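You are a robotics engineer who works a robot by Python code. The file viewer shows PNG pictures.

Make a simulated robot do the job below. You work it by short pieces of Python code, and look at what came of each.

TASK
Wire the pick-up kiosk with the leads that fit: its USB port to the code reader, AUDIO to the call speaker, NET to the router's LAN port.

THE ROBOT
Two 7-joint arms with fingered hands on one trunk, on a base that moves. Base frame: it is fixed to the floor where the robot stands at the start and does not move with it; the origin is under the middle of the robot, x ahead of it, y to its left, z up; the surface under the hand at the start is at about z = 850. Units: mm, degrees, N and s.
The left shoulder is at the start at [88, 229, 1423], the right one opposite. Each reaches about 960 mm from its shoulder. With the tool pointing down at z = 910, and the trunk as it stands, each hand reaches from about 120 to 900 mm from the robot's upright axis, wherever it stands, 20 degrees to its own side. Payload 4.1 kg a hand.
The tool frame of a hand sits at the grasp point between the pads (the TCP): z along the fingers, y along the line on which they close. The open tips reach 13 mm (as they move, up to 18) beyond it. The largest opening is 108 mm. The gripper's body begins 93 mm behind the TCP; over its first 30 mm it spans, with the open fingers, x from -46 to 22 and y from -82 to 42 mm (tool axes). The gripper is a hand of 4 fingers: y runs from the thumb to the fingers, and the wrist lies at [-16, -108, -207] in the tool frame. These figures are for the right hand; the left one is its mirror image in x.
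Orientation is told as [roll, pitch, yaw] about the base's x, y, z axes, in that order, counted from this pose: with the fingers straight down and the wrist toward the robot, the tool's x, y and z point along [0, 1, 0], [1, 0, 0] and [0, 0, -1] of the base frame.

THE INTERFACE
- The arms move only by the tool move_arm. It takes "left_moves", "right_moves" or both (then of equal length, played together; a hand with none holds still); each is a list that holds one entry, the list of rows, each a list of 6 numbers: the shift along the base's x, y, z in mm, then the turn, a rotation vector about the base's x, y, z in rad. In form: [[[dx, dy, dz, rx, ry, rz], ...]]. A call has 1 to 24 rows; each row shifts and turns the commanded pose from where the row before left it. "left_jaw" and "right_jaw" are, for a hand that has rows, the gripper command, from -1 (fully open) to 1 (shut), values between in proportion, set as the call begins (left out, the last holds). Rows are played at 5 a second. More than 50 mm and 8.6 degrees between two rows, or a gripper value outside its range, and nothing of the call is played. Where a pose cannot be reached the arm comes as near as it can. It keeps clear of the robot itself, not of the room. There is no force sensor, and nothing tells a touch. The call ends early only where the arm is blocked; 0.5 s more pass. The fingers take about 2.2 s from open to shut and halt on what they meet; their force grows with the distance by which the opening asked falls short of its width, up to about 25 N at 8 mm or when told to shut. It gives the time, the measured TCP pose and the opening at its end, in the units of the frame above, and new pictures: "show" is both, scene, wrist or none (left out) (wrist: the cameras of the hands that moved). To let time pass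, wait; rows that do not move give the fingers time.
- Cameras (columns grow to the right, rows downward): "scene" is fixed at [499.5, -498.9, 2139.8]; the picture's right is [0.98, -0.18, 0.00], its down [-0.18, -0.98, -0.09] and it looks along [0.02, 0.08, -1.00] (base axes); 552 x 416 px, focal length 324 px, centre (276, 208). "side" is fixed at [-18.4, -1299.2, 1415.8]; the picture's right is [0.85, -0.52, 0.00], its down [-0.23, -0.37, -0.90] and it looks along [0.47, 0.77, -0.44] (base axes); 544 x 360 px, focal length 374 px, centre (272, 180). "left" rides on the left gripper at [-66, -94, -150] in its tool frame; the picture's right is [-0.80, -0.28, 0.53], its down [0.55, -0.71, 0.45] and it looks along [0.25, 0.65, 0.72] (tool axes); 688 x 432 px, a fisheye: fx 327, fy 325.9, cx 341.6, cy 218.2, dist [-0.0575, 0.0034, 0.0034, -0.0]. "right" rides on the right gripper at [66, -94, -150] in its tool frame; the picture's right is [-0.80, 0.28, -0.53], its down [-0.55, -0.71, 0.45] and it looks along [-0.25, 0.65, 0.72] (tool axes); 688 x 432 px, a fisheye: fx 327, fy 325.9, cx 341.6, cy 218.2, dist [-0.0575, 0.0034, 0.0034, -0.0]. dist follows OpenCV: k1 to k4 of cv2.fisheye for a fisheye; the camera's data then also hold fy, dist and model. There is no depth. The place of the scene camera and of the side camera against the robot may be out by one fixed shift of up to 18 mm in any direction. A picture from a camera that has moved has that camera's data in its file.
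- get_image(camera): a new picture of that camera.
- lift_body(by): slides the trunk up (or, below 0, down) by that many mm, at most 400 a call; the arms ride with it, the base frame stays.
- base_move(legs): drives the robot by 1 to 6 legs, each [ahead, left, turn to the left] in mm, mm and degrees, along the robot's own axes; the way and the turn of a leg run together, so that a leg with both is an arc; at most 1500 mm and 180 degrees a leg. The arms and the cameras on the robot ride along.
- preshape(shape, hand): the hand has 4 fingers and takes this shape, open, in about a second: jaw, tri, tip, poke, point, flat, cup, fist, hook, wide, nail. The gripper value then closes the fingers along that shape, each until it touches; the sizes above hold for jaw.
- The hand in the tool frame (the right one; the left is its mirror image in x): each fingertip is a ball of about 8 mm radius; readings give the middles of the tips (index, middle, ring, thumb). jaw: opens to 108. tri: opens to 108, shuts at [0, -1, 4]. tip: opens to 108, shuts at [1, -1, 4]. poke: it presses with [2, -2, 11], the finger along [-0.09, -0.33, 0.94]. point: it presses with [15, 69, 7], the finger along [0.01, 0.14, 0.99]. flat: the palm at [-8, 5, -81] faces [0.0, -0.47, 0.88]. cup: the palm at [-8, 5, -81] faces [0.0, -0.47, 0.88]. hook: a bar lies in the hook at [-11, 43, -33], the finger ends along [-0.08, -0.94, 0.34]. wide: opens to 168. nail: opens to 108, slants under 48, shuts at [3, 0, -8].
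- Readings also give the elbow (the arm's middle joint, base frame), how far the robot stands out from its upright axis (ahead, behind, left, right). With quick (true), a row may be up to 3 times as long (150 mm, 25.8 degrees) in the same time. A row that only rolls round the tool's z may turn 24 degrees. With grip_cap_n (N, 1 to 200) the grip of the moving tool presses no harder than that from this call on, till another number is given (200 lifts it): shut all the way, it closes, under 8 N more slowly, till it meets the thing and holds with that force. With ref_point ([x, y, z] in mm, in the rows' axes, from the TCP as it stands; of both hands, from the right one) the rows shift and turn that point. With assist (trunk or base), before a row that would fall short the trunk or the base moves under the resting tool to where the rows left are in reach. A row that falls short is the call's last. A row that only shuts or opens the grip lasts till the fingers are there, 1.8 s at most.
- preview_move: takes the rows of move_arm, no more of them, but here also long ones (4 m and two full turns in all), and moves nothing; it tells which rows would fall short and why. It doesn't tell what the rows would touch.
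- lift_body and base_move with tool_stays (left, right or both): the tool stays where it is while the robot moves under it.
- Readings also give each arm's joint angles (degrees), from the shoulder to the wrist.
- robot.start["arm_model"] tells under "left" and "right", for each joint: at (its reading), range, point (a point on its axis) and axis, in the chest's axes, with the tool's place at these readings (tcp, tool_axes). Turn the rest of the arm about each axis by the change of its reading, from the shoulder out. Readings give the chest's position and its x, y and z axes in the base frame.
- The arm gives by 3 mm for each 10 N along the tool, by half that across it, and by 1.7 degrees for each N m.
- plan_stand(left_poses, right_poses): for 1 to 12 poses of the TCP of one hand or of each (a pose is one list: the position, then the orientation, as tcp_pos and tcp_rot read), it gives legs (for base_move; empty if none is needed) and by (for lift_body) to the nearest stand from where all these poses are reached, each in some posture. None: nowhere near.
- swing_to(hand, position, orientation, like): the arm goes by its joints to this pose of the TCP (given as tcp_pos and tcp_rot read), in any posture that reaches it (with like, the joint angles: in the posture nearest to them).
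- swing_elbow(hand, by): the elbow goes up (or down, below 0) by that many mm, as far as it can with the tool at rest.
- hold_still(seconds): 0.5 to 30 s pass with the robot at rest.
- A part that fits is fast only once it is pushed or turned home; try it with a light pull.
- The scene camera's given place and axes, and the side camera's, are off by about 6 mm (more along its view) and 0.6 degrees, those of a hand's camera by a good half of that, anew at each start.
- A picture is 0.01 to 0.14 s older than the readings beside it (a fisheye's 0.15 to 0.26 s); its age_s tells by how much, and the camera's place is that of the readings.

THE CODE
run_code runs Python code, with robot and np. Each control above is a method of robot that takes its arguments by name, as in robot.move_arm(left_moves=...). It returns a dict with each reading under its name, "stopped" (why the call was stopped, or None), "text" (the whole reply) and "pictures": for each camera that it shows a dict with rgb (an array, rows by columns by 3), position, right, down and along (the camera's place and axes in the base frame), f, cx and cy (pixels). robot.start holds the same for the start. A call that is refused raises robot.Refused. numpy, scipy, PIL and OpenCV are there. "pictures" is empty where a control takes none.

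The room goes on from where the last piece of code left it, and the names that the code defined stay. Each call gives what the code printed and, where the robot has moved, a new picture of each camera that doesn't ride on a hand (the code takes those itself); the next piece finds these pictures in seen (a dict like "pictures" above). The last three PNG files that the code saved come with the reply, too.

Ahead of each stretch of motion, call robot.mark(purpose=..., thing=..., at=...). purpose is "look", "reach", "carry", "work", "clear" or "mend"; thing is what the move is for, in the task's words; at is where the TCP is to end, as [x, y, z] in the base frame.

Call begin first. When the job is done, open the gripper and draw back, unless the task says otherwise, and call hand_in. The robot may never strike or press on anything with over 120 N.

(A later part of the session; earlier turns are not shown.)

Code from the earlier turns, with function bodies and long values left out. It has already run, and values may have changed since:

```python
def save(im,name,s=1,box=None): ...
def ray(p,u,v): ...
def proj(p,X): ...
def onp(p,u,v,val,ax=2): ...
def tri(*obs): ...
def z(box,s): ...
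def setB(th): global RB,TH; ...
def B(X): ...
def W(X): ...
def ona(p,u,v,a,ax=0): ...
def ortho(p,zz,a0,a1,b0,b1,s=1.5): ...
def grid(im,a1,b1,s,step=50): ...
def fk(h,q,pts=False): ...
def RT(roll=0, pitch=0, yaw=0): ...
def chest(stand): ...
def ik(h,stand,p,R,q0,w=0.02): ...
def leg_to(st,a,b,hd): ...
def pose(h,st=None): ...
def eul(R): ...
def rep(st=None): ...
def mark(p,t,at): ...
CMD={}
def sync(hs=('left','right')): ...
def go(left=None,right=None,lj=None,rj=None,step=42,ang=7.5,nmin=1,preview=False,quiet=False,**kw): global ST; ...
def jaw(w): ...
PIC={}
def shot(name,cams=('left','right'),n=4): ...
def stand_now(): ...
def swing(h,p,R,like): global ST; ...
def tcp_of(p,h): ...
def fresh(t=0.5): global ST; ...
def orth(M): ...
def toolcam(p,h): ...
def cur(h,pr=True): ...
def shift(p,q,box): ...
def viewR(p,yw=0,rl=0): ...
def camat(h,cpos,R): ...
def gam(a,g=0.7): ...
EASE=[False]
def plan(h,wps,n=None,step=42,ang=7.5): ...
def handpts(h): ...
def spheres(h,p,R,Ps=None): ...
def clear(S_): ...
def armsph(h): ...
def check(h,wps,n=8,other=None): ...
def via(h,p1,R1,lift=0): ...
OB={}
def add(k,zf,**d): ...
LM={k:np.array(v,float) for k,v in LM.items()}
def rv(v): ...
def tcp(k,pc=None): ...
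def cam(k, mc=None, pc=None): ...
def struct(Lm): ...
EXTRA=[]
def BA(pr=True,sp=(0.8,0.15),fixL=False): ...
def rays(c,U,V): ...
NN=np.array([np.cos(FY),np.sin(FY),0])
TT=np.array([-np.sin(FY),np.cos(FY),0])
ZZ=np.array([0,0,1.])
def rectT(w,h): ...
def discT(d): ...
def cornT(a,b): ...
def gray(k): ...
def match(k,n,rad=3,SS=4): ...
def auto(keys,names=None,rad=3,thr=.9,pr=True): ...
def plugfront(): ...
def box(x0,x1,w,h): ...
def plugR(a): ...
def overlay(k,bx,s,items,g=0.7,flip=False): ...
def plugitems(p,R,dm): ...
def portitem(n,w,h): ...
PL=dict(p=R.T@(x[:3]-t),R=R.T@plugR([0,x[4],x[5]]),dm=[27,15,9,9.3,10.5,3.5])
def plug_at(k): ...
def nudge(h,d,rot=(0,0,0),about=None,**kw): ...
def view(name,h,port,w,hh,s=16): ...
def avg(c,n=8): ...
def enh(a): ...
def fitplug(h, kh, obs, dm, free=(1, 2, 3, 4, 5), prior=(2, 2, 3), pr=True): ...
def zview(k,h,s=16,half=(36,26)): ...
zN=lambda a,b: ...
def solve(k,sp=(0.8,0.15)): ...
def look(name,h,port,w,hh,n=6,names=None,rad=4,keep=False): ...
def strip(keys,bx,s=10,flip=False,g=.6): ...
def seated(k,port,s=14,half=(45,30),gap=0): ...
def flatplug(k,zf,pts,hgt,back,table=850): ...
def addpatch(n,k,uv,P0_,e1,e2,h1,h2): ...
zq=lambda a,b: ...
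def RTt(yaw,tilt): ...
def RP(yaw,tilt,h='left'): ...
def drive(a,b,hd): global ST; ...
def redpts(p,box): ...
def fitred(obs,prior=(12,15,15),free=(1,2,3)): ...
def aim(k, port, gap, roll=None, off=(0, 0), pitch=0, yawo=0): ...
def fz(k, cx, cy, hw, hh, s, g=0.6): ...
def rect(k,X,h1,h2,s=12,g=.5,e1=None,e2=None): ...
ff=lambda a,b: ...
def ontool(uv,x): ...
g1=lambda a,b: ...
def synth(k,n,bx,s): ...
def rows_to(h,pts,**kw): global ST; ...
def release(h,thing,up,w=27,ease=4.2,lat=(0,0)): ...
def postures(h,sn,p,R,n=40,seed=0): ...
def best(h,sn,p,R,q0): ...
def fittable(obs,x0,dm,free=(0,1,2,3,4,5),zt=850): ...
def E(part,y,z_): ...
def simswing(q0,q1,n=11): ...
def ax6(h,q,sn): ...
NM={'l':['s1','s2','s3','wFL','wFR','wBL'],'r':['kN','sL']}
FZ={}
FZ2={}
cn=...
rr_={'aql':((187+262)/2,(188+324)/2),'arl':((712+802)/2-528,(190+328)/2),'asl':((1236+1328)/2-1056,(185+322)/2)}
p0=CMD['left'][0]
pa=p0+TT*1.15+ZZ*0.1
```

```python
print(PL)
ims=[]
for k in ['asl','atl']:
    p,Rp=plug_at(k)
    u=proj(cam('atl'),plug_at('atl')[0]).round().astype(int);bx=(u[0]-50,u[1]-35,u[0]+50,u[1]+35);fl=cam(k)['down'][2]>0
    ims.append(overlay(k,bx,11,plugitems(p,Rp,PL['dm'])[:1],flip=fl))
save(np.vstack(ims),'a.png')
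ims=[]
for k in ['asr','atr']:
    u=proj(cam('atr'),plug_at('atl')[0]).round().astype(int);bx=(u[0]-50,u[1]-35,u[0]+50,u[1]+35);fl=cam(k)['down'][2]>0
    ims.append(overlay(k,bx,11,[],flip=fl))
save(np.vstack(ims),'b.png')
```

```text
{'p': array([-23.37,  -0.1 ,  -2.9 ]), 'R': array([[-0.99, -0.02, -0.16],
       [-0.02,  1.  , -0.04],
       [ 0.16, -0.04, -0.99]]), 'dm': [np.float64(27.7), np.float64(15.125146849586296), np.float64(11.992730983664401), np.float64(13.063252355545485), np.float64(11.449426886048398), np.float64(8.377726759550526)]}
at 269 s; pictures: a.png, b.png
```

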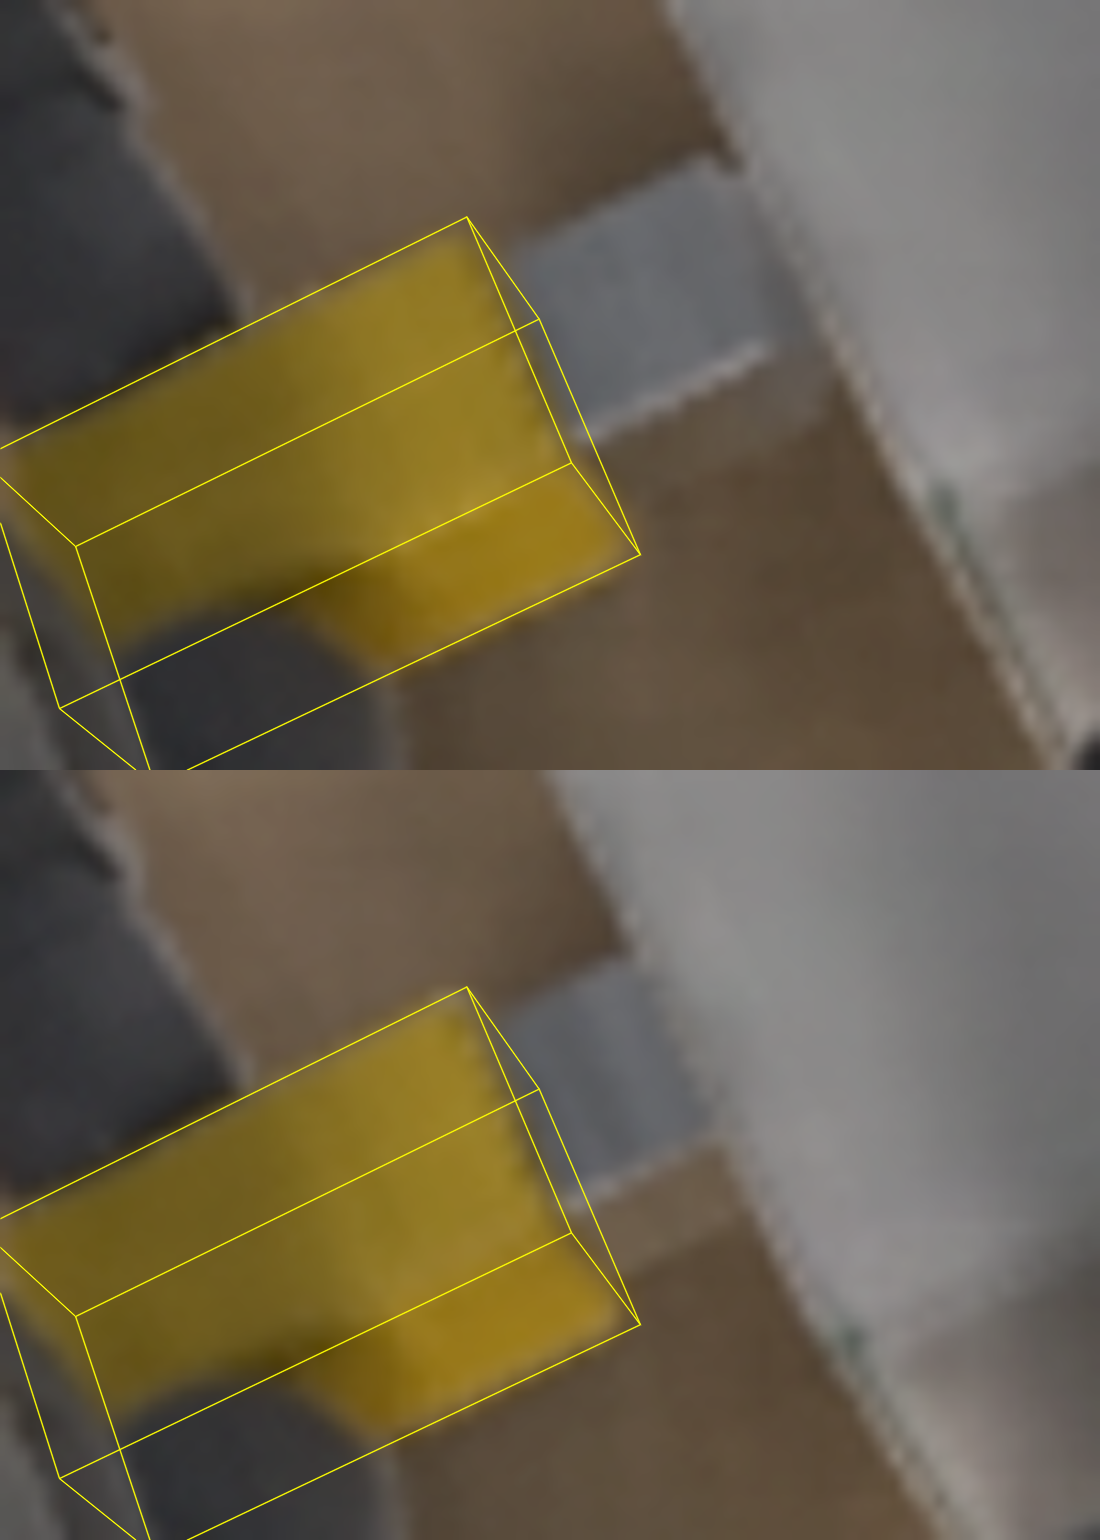

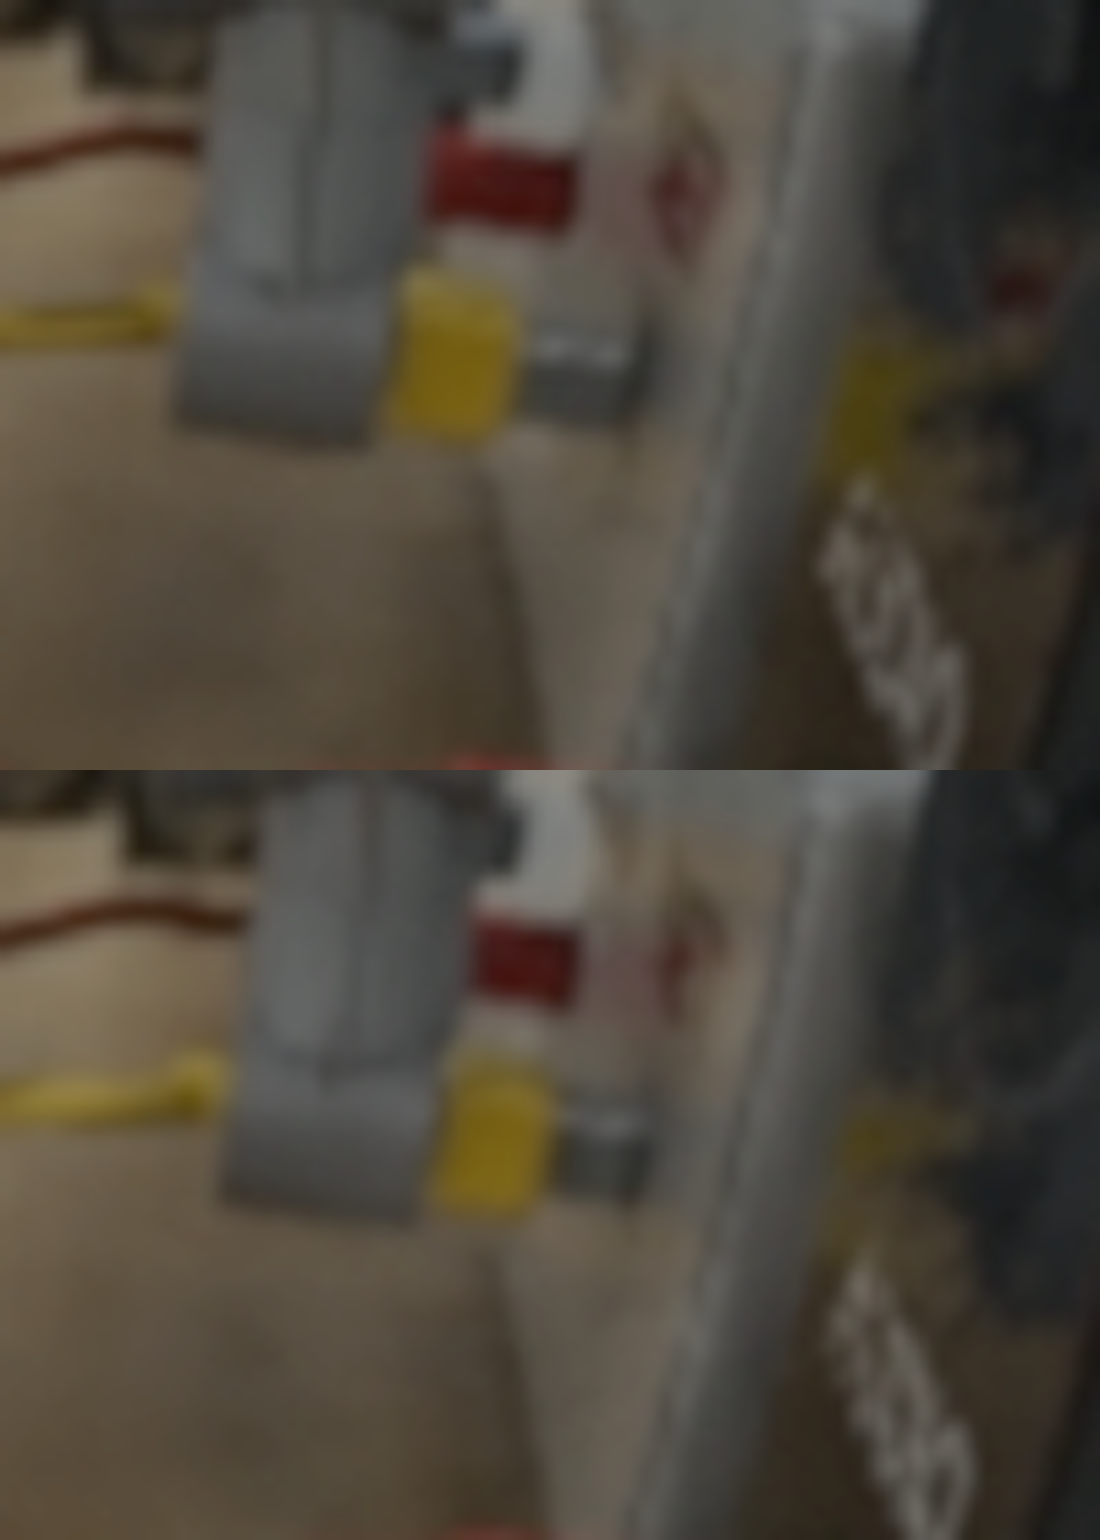

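```python
p0=CMD['left'][0]+ZZ*0.2
rows_to('left',[p0+NN*1.6, p0+NN*3.3, p0+NN*5])
look('au','left','kN',13,9,names=NM,rad=5)
```

```text
left [ 717.7  -574.81  882.1 ] dev [-3.49 -0.08 -0.5 ] w 12.0 [  78.    31.1 -107.9   63.4 -106.9   78.2  -24.5]
aul [('s2', np.float64(0.94), [1.7, 0.2]), ('s3', np.float64(0.93), [2.1, 0.6]), ('wFL', np.float64(0.95), [0.7, 0.3]), ('wFR', np.float64(0.98), [1.2, 0.4])]
aur [('sL', np.float64(0.95), [0.4, 0.7])]
tip - port (n,t,z) [ 7.32  0.82 -1.2 ] plug rpy [-0.18 -0.09 -0.99] tcp-cmd [-2.26  0.54 -0.78]
at 270 s; pictures: scene, side, a.png, b.png
```

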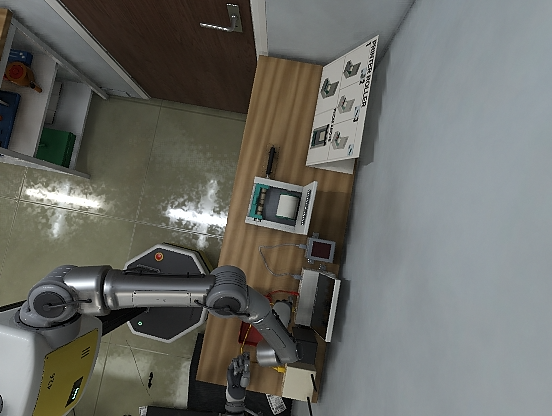

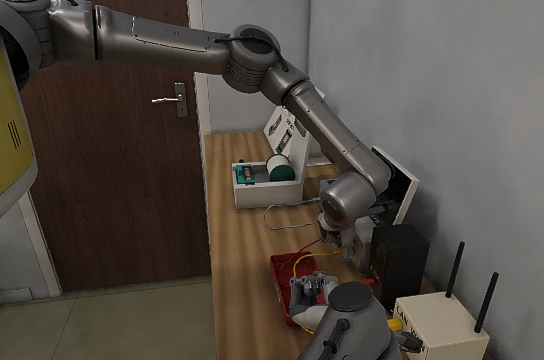

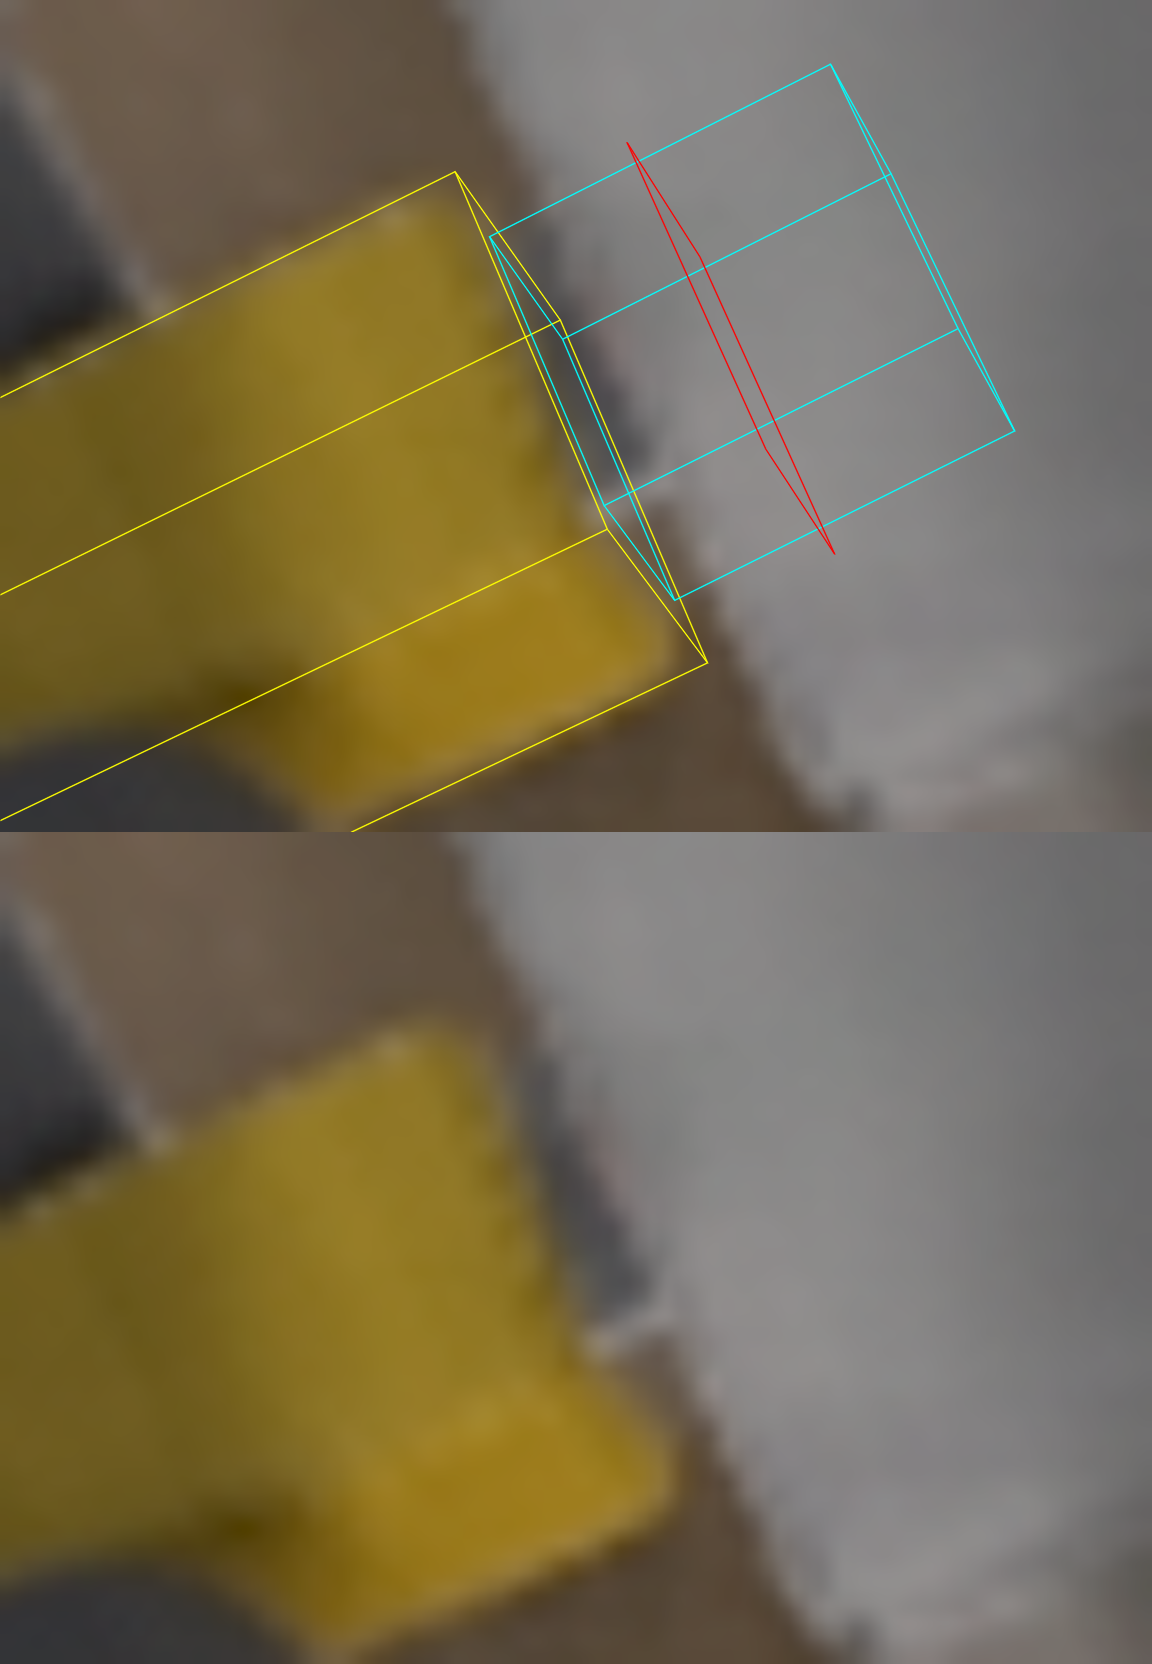

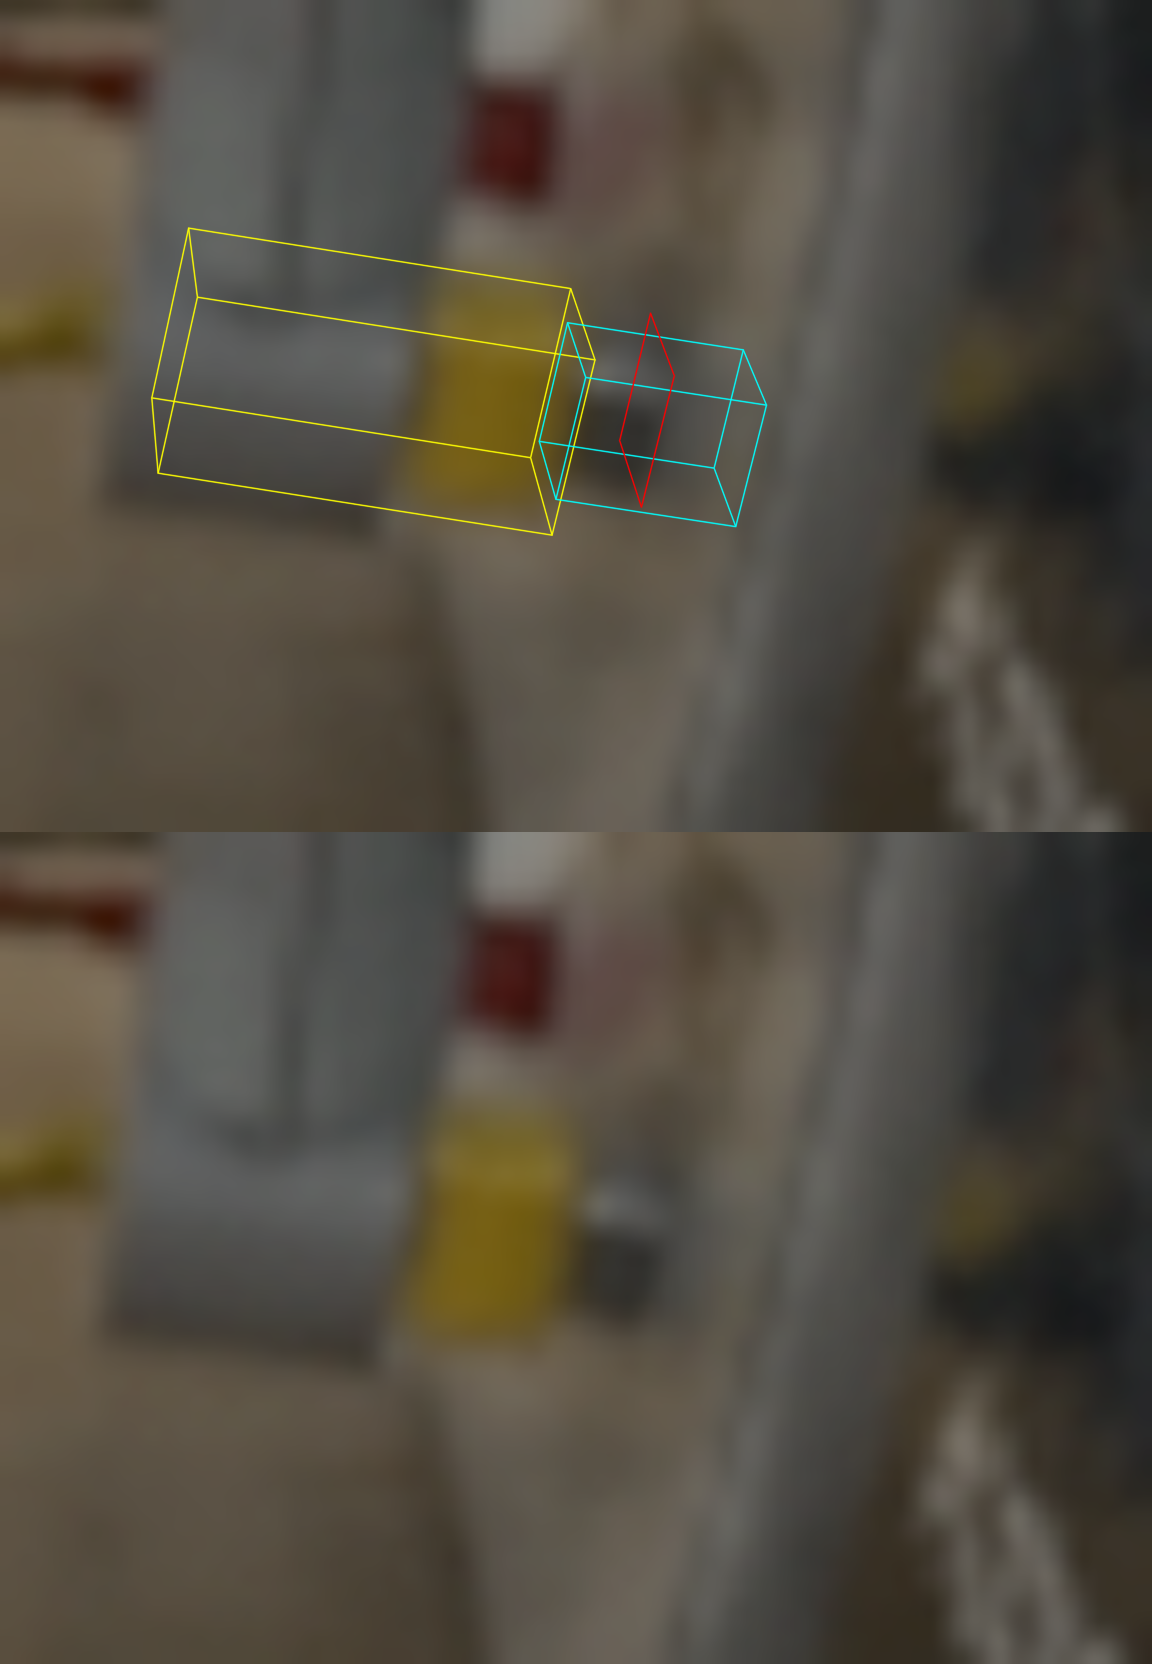

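```python
p0=CMD['left'][0]+ZZ*0.3-TT*0.3
rows_to('left',[p0+NN*2, p0+NN*4, p0+NN*6, p0+NN*8])
look('av','left','kN',13,9,names=NM,rad=5)
```

```text
left [ 725.18 -575.13  881.4 ] dev [-4.    0.02 -1.5 ] w 12.6 [  77.8   30.5 -107.7   61.4 -106.6   78.1  -26. ]
avl [('wFL', np.float64(0.94), [2.4, -1.6]), ('wFR', np.float64(0.98), [2.6, -1.4])]
avr [('sL', np.float64(0.94), [-0.7, -0.0])]
tip - port (n,t,z) [12.55  0.5  -1.23] plug rpy [-0.11 -0.04 -0.66] tcp-cmd [-5.04  0.37 -1.08]
at 272 s; pictures: scene, side, a.png, b.png
```

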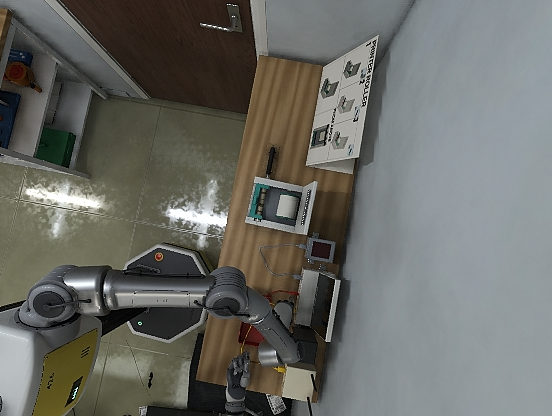

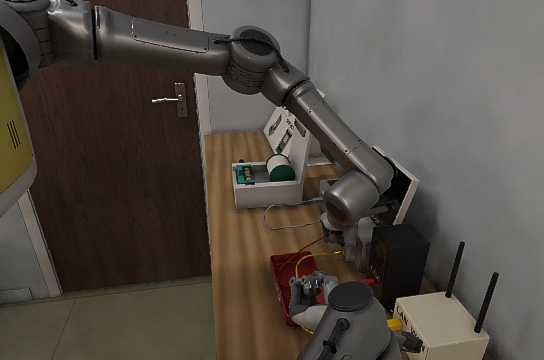

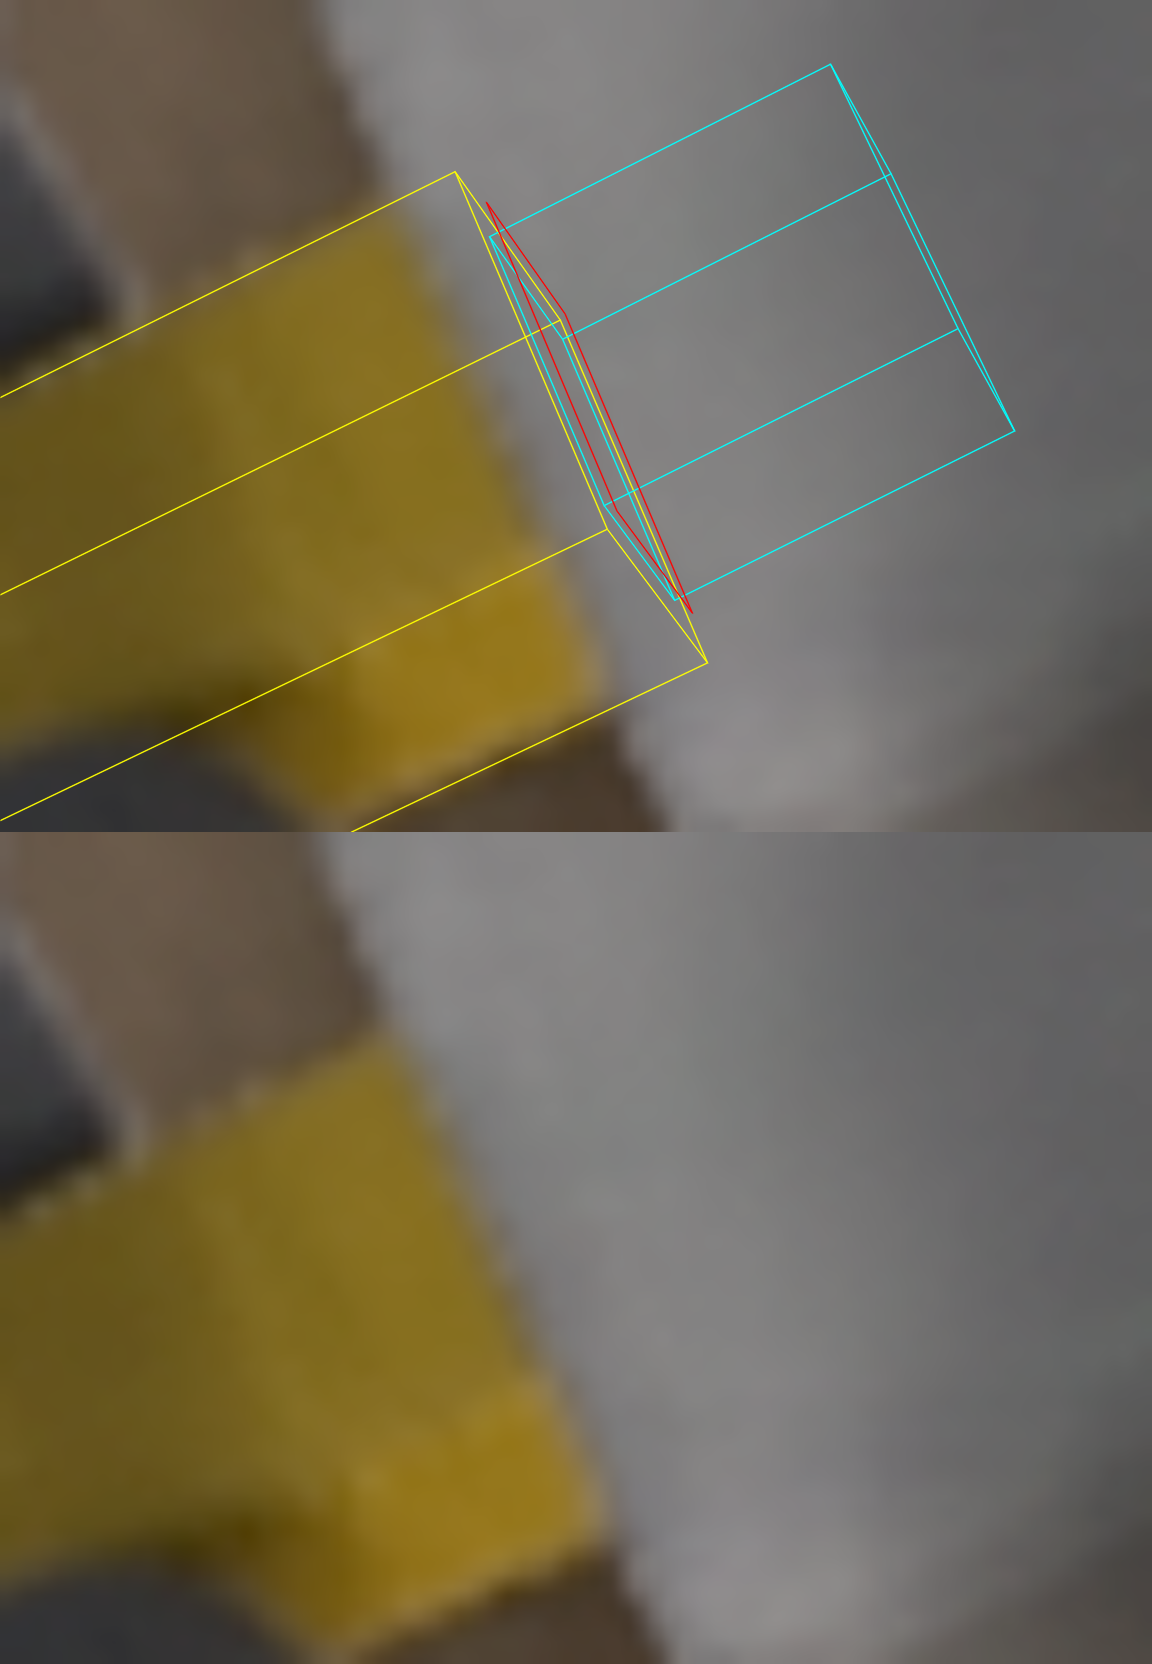

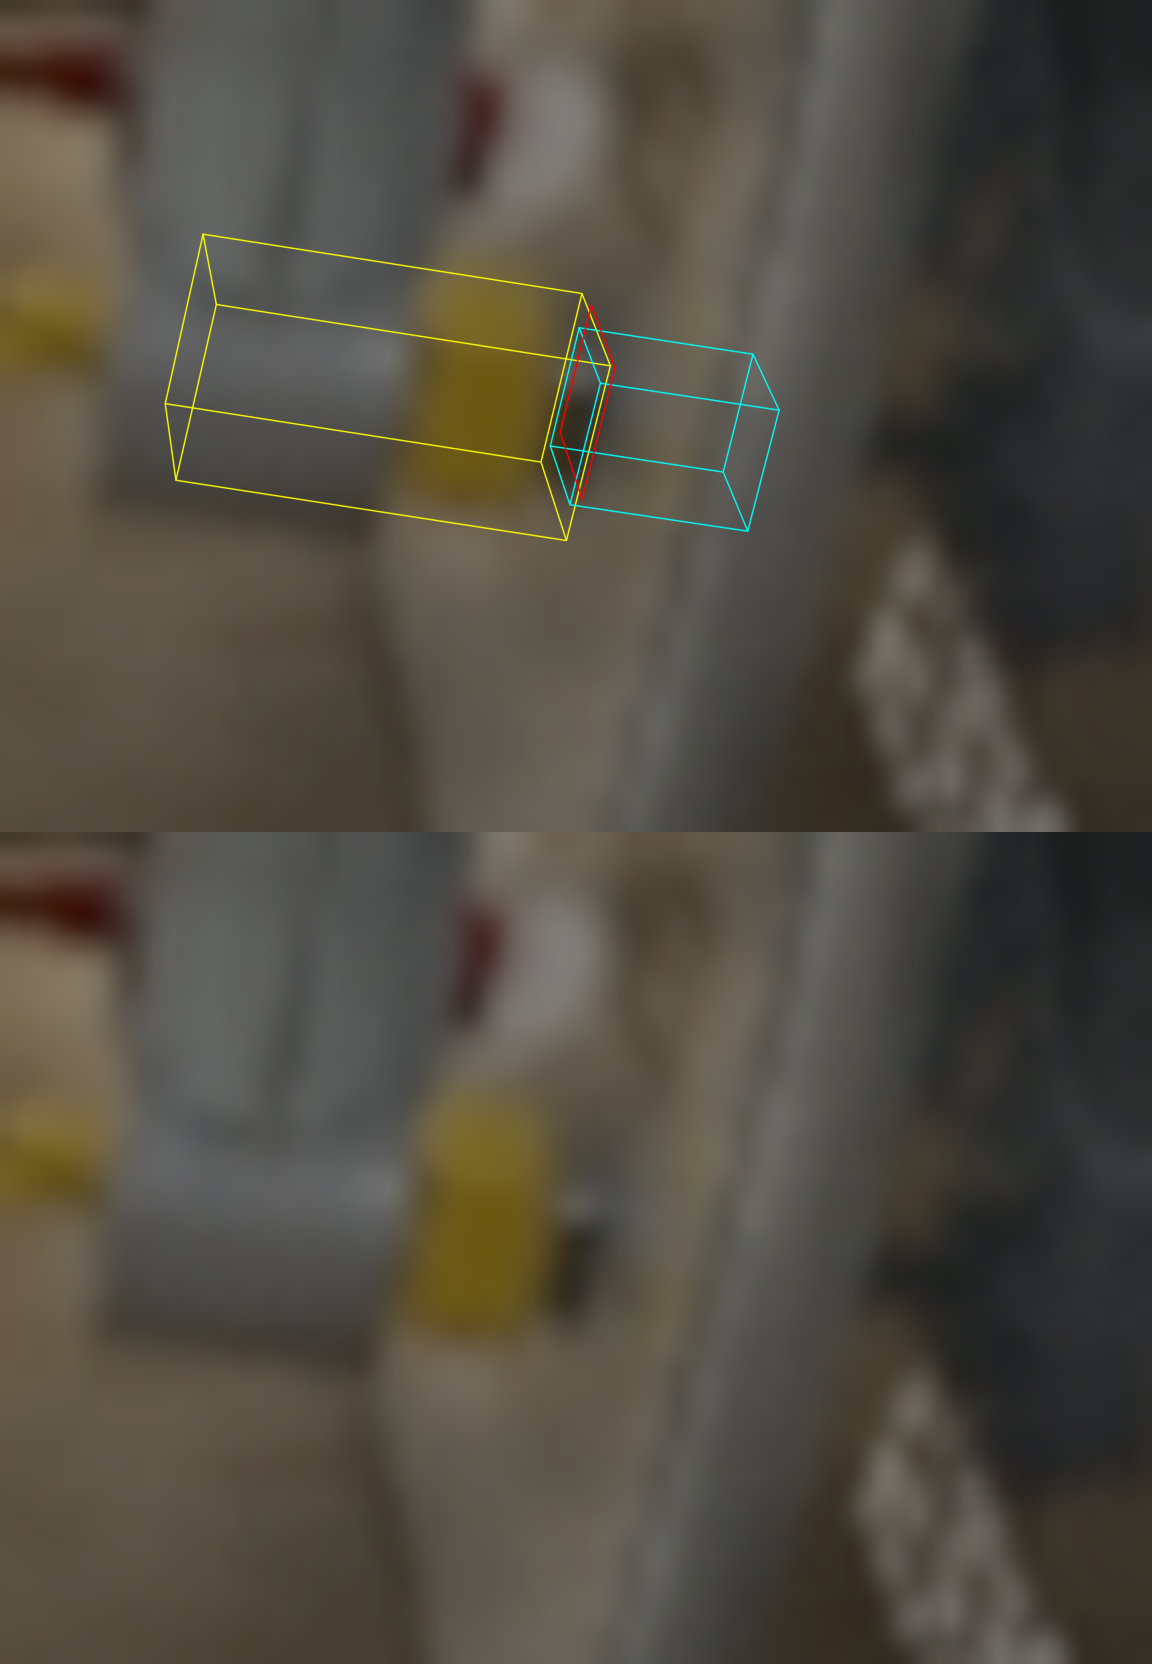

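```python
save(gam(PIC['avr']['rgb']) if 'gam' in globals() else PIC['avr']['rgb'],'a.png',2)
save(gam(PIC['avl']['rgb']),'b.png',2)
s=avg('side',6)
save(s['rgb'] if isinstance(s,dict) else s,'c.png',6,(290,130,450,300))
rep()
```

```text
left [ 725.18 -575.13  881.4 ] [-9.3  2.4 90. ] w 12.6 q [  77.8   30.5 -107.7   61.4 -106.6   78.1  -26. ] elb [ 524.65 -469.44 1302.5 ]
right [ 598.11 -728.55  997.8 ] [-128.5   56.9  136.5] w 0.0 q [ 34.9  30.5 -46.3  90.6 117.3 -54.5 129.2] elb [  319.01 -1158.69  1095.8 ]
stand [  37.67 -745.75] -4.9 chest z 1355.3 t 271.5 stopped None
at 272 s; pictures: a.png, b.png, c.png
```

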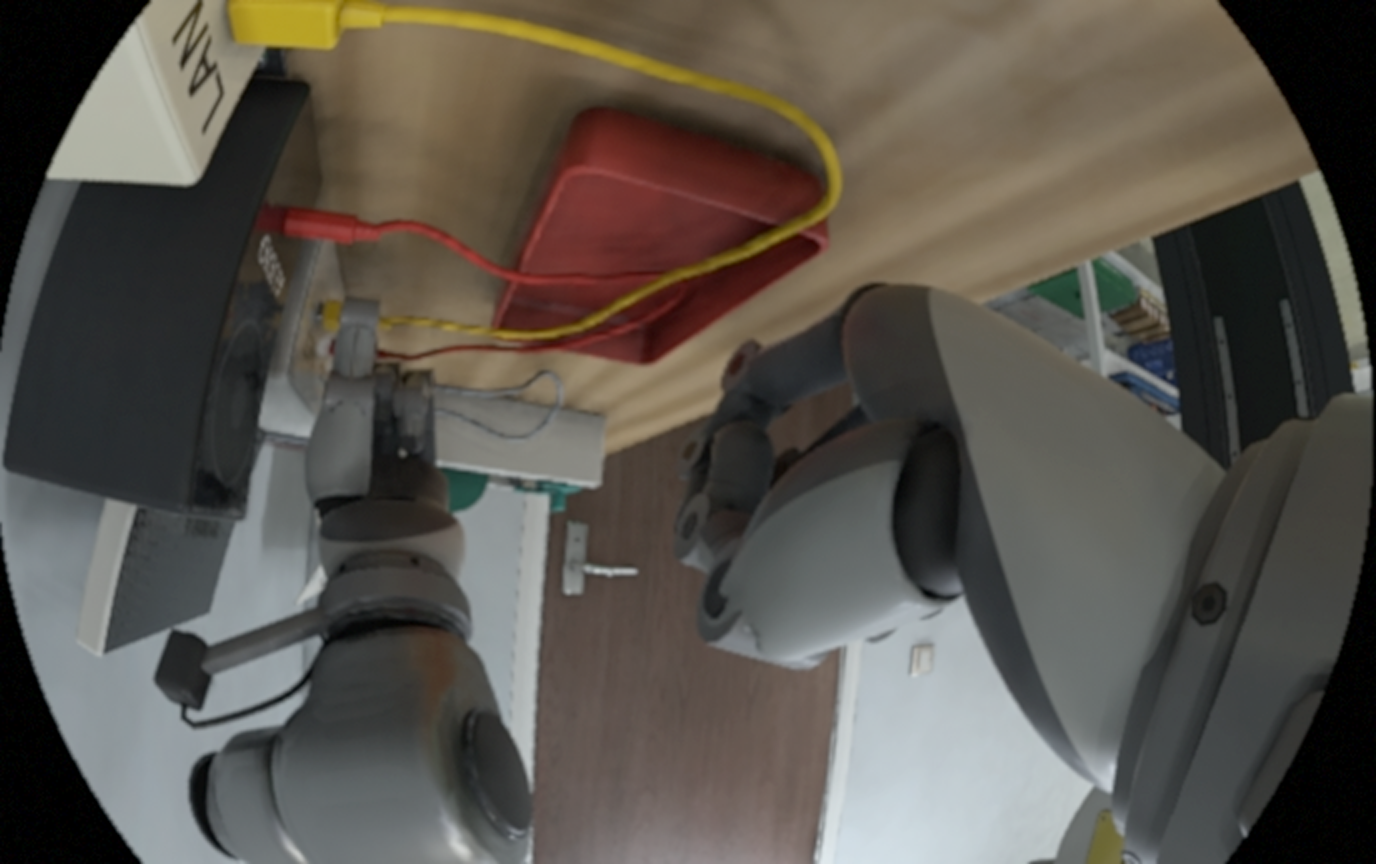

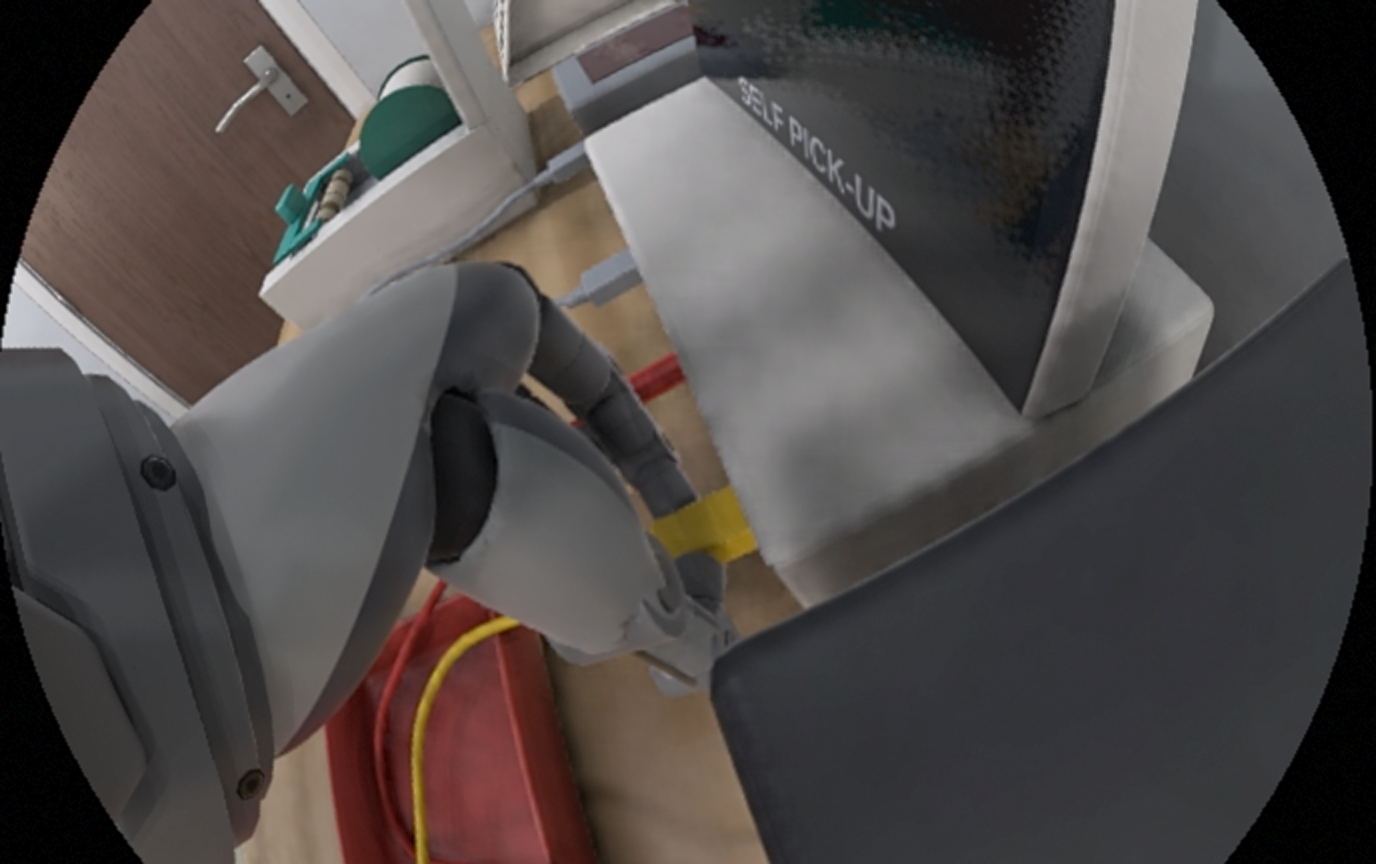

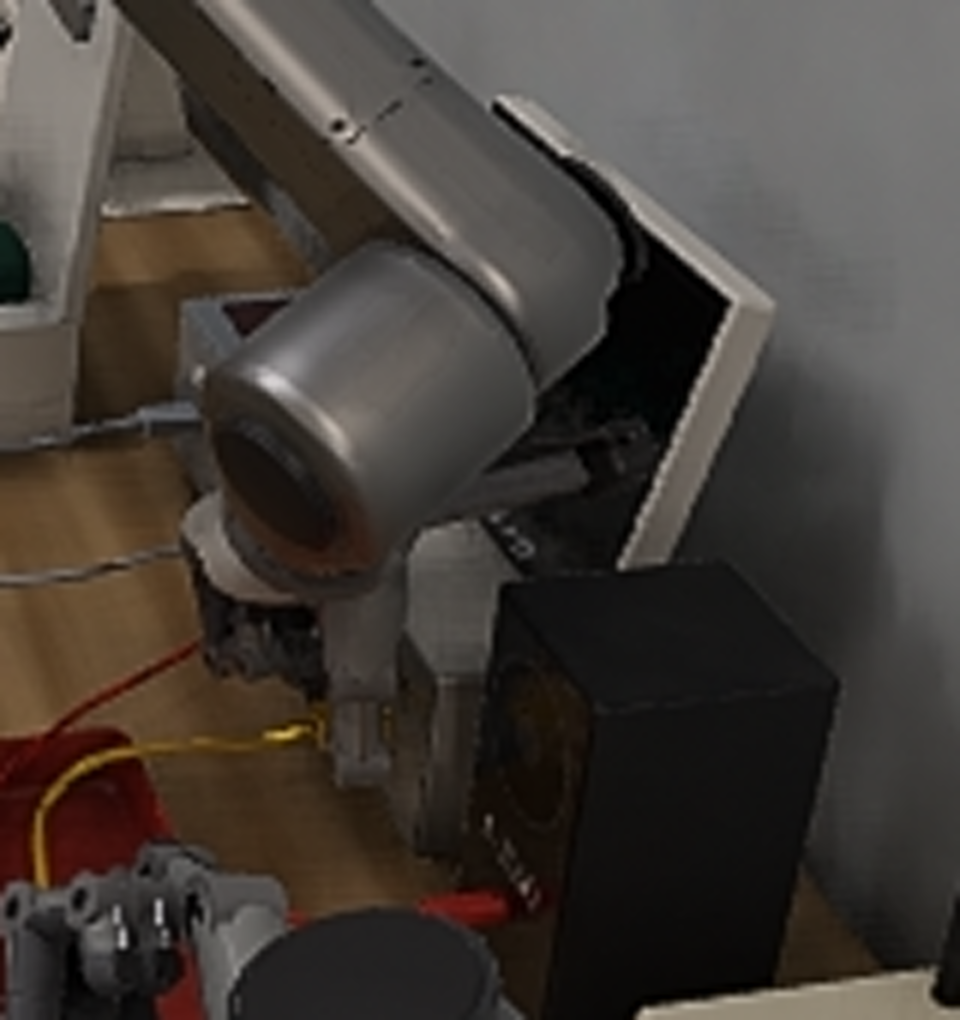

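```python
p0=CMD['left'][0]+ZZ*0.3
rows_to('left',[p0+NN*1.3, p0+NN*2.6])
look('aw','left','kN',13,9,names=NM,rad=5)
ims=[]
for k in ['avr','awr']:
    u=proj(cam('avr'),LM['kN']).round().astype(int);bx=(u[0]-40,u[1]-22,u[0]+24,u[1]+22);fl=cam(k)['down'][2]>0
    ims.append(gam(overlay(k,bx,16,[],flip=fl)))
save(np.vstack(ims),'c.png')
```

```text
left [ 726.18 -574.97  880.8 ] dev [-5.6   0.22 -2.4 ] w 12.6 [  77.8   30.4 -107.6   61.  -106.6   78.   -26.3]
awl [('s1', np.float64(0.91), [0.8, 0.4]), ('s2', np.float64(0.92), [0.8, -0.0]), ('s3', np.float64(0.94), [0.7, 0.2]), ('wFL', np.float64(0.96), [0.3, 0.1]), ('wFR', np.float64(0.98), [0.3, 0.3])]
awr [('sL', np.float64(0.95), [-0.4, 1.0])]
tip - port (n,t,z) [14.01 -0.02 -0.24] plug rpy [-0.22 -0.02 -1.13] tcp-cmd [-6.19  0.15 -0.38]
at 272 s; pictures: scene, side, a.png, b.png, c.png
```

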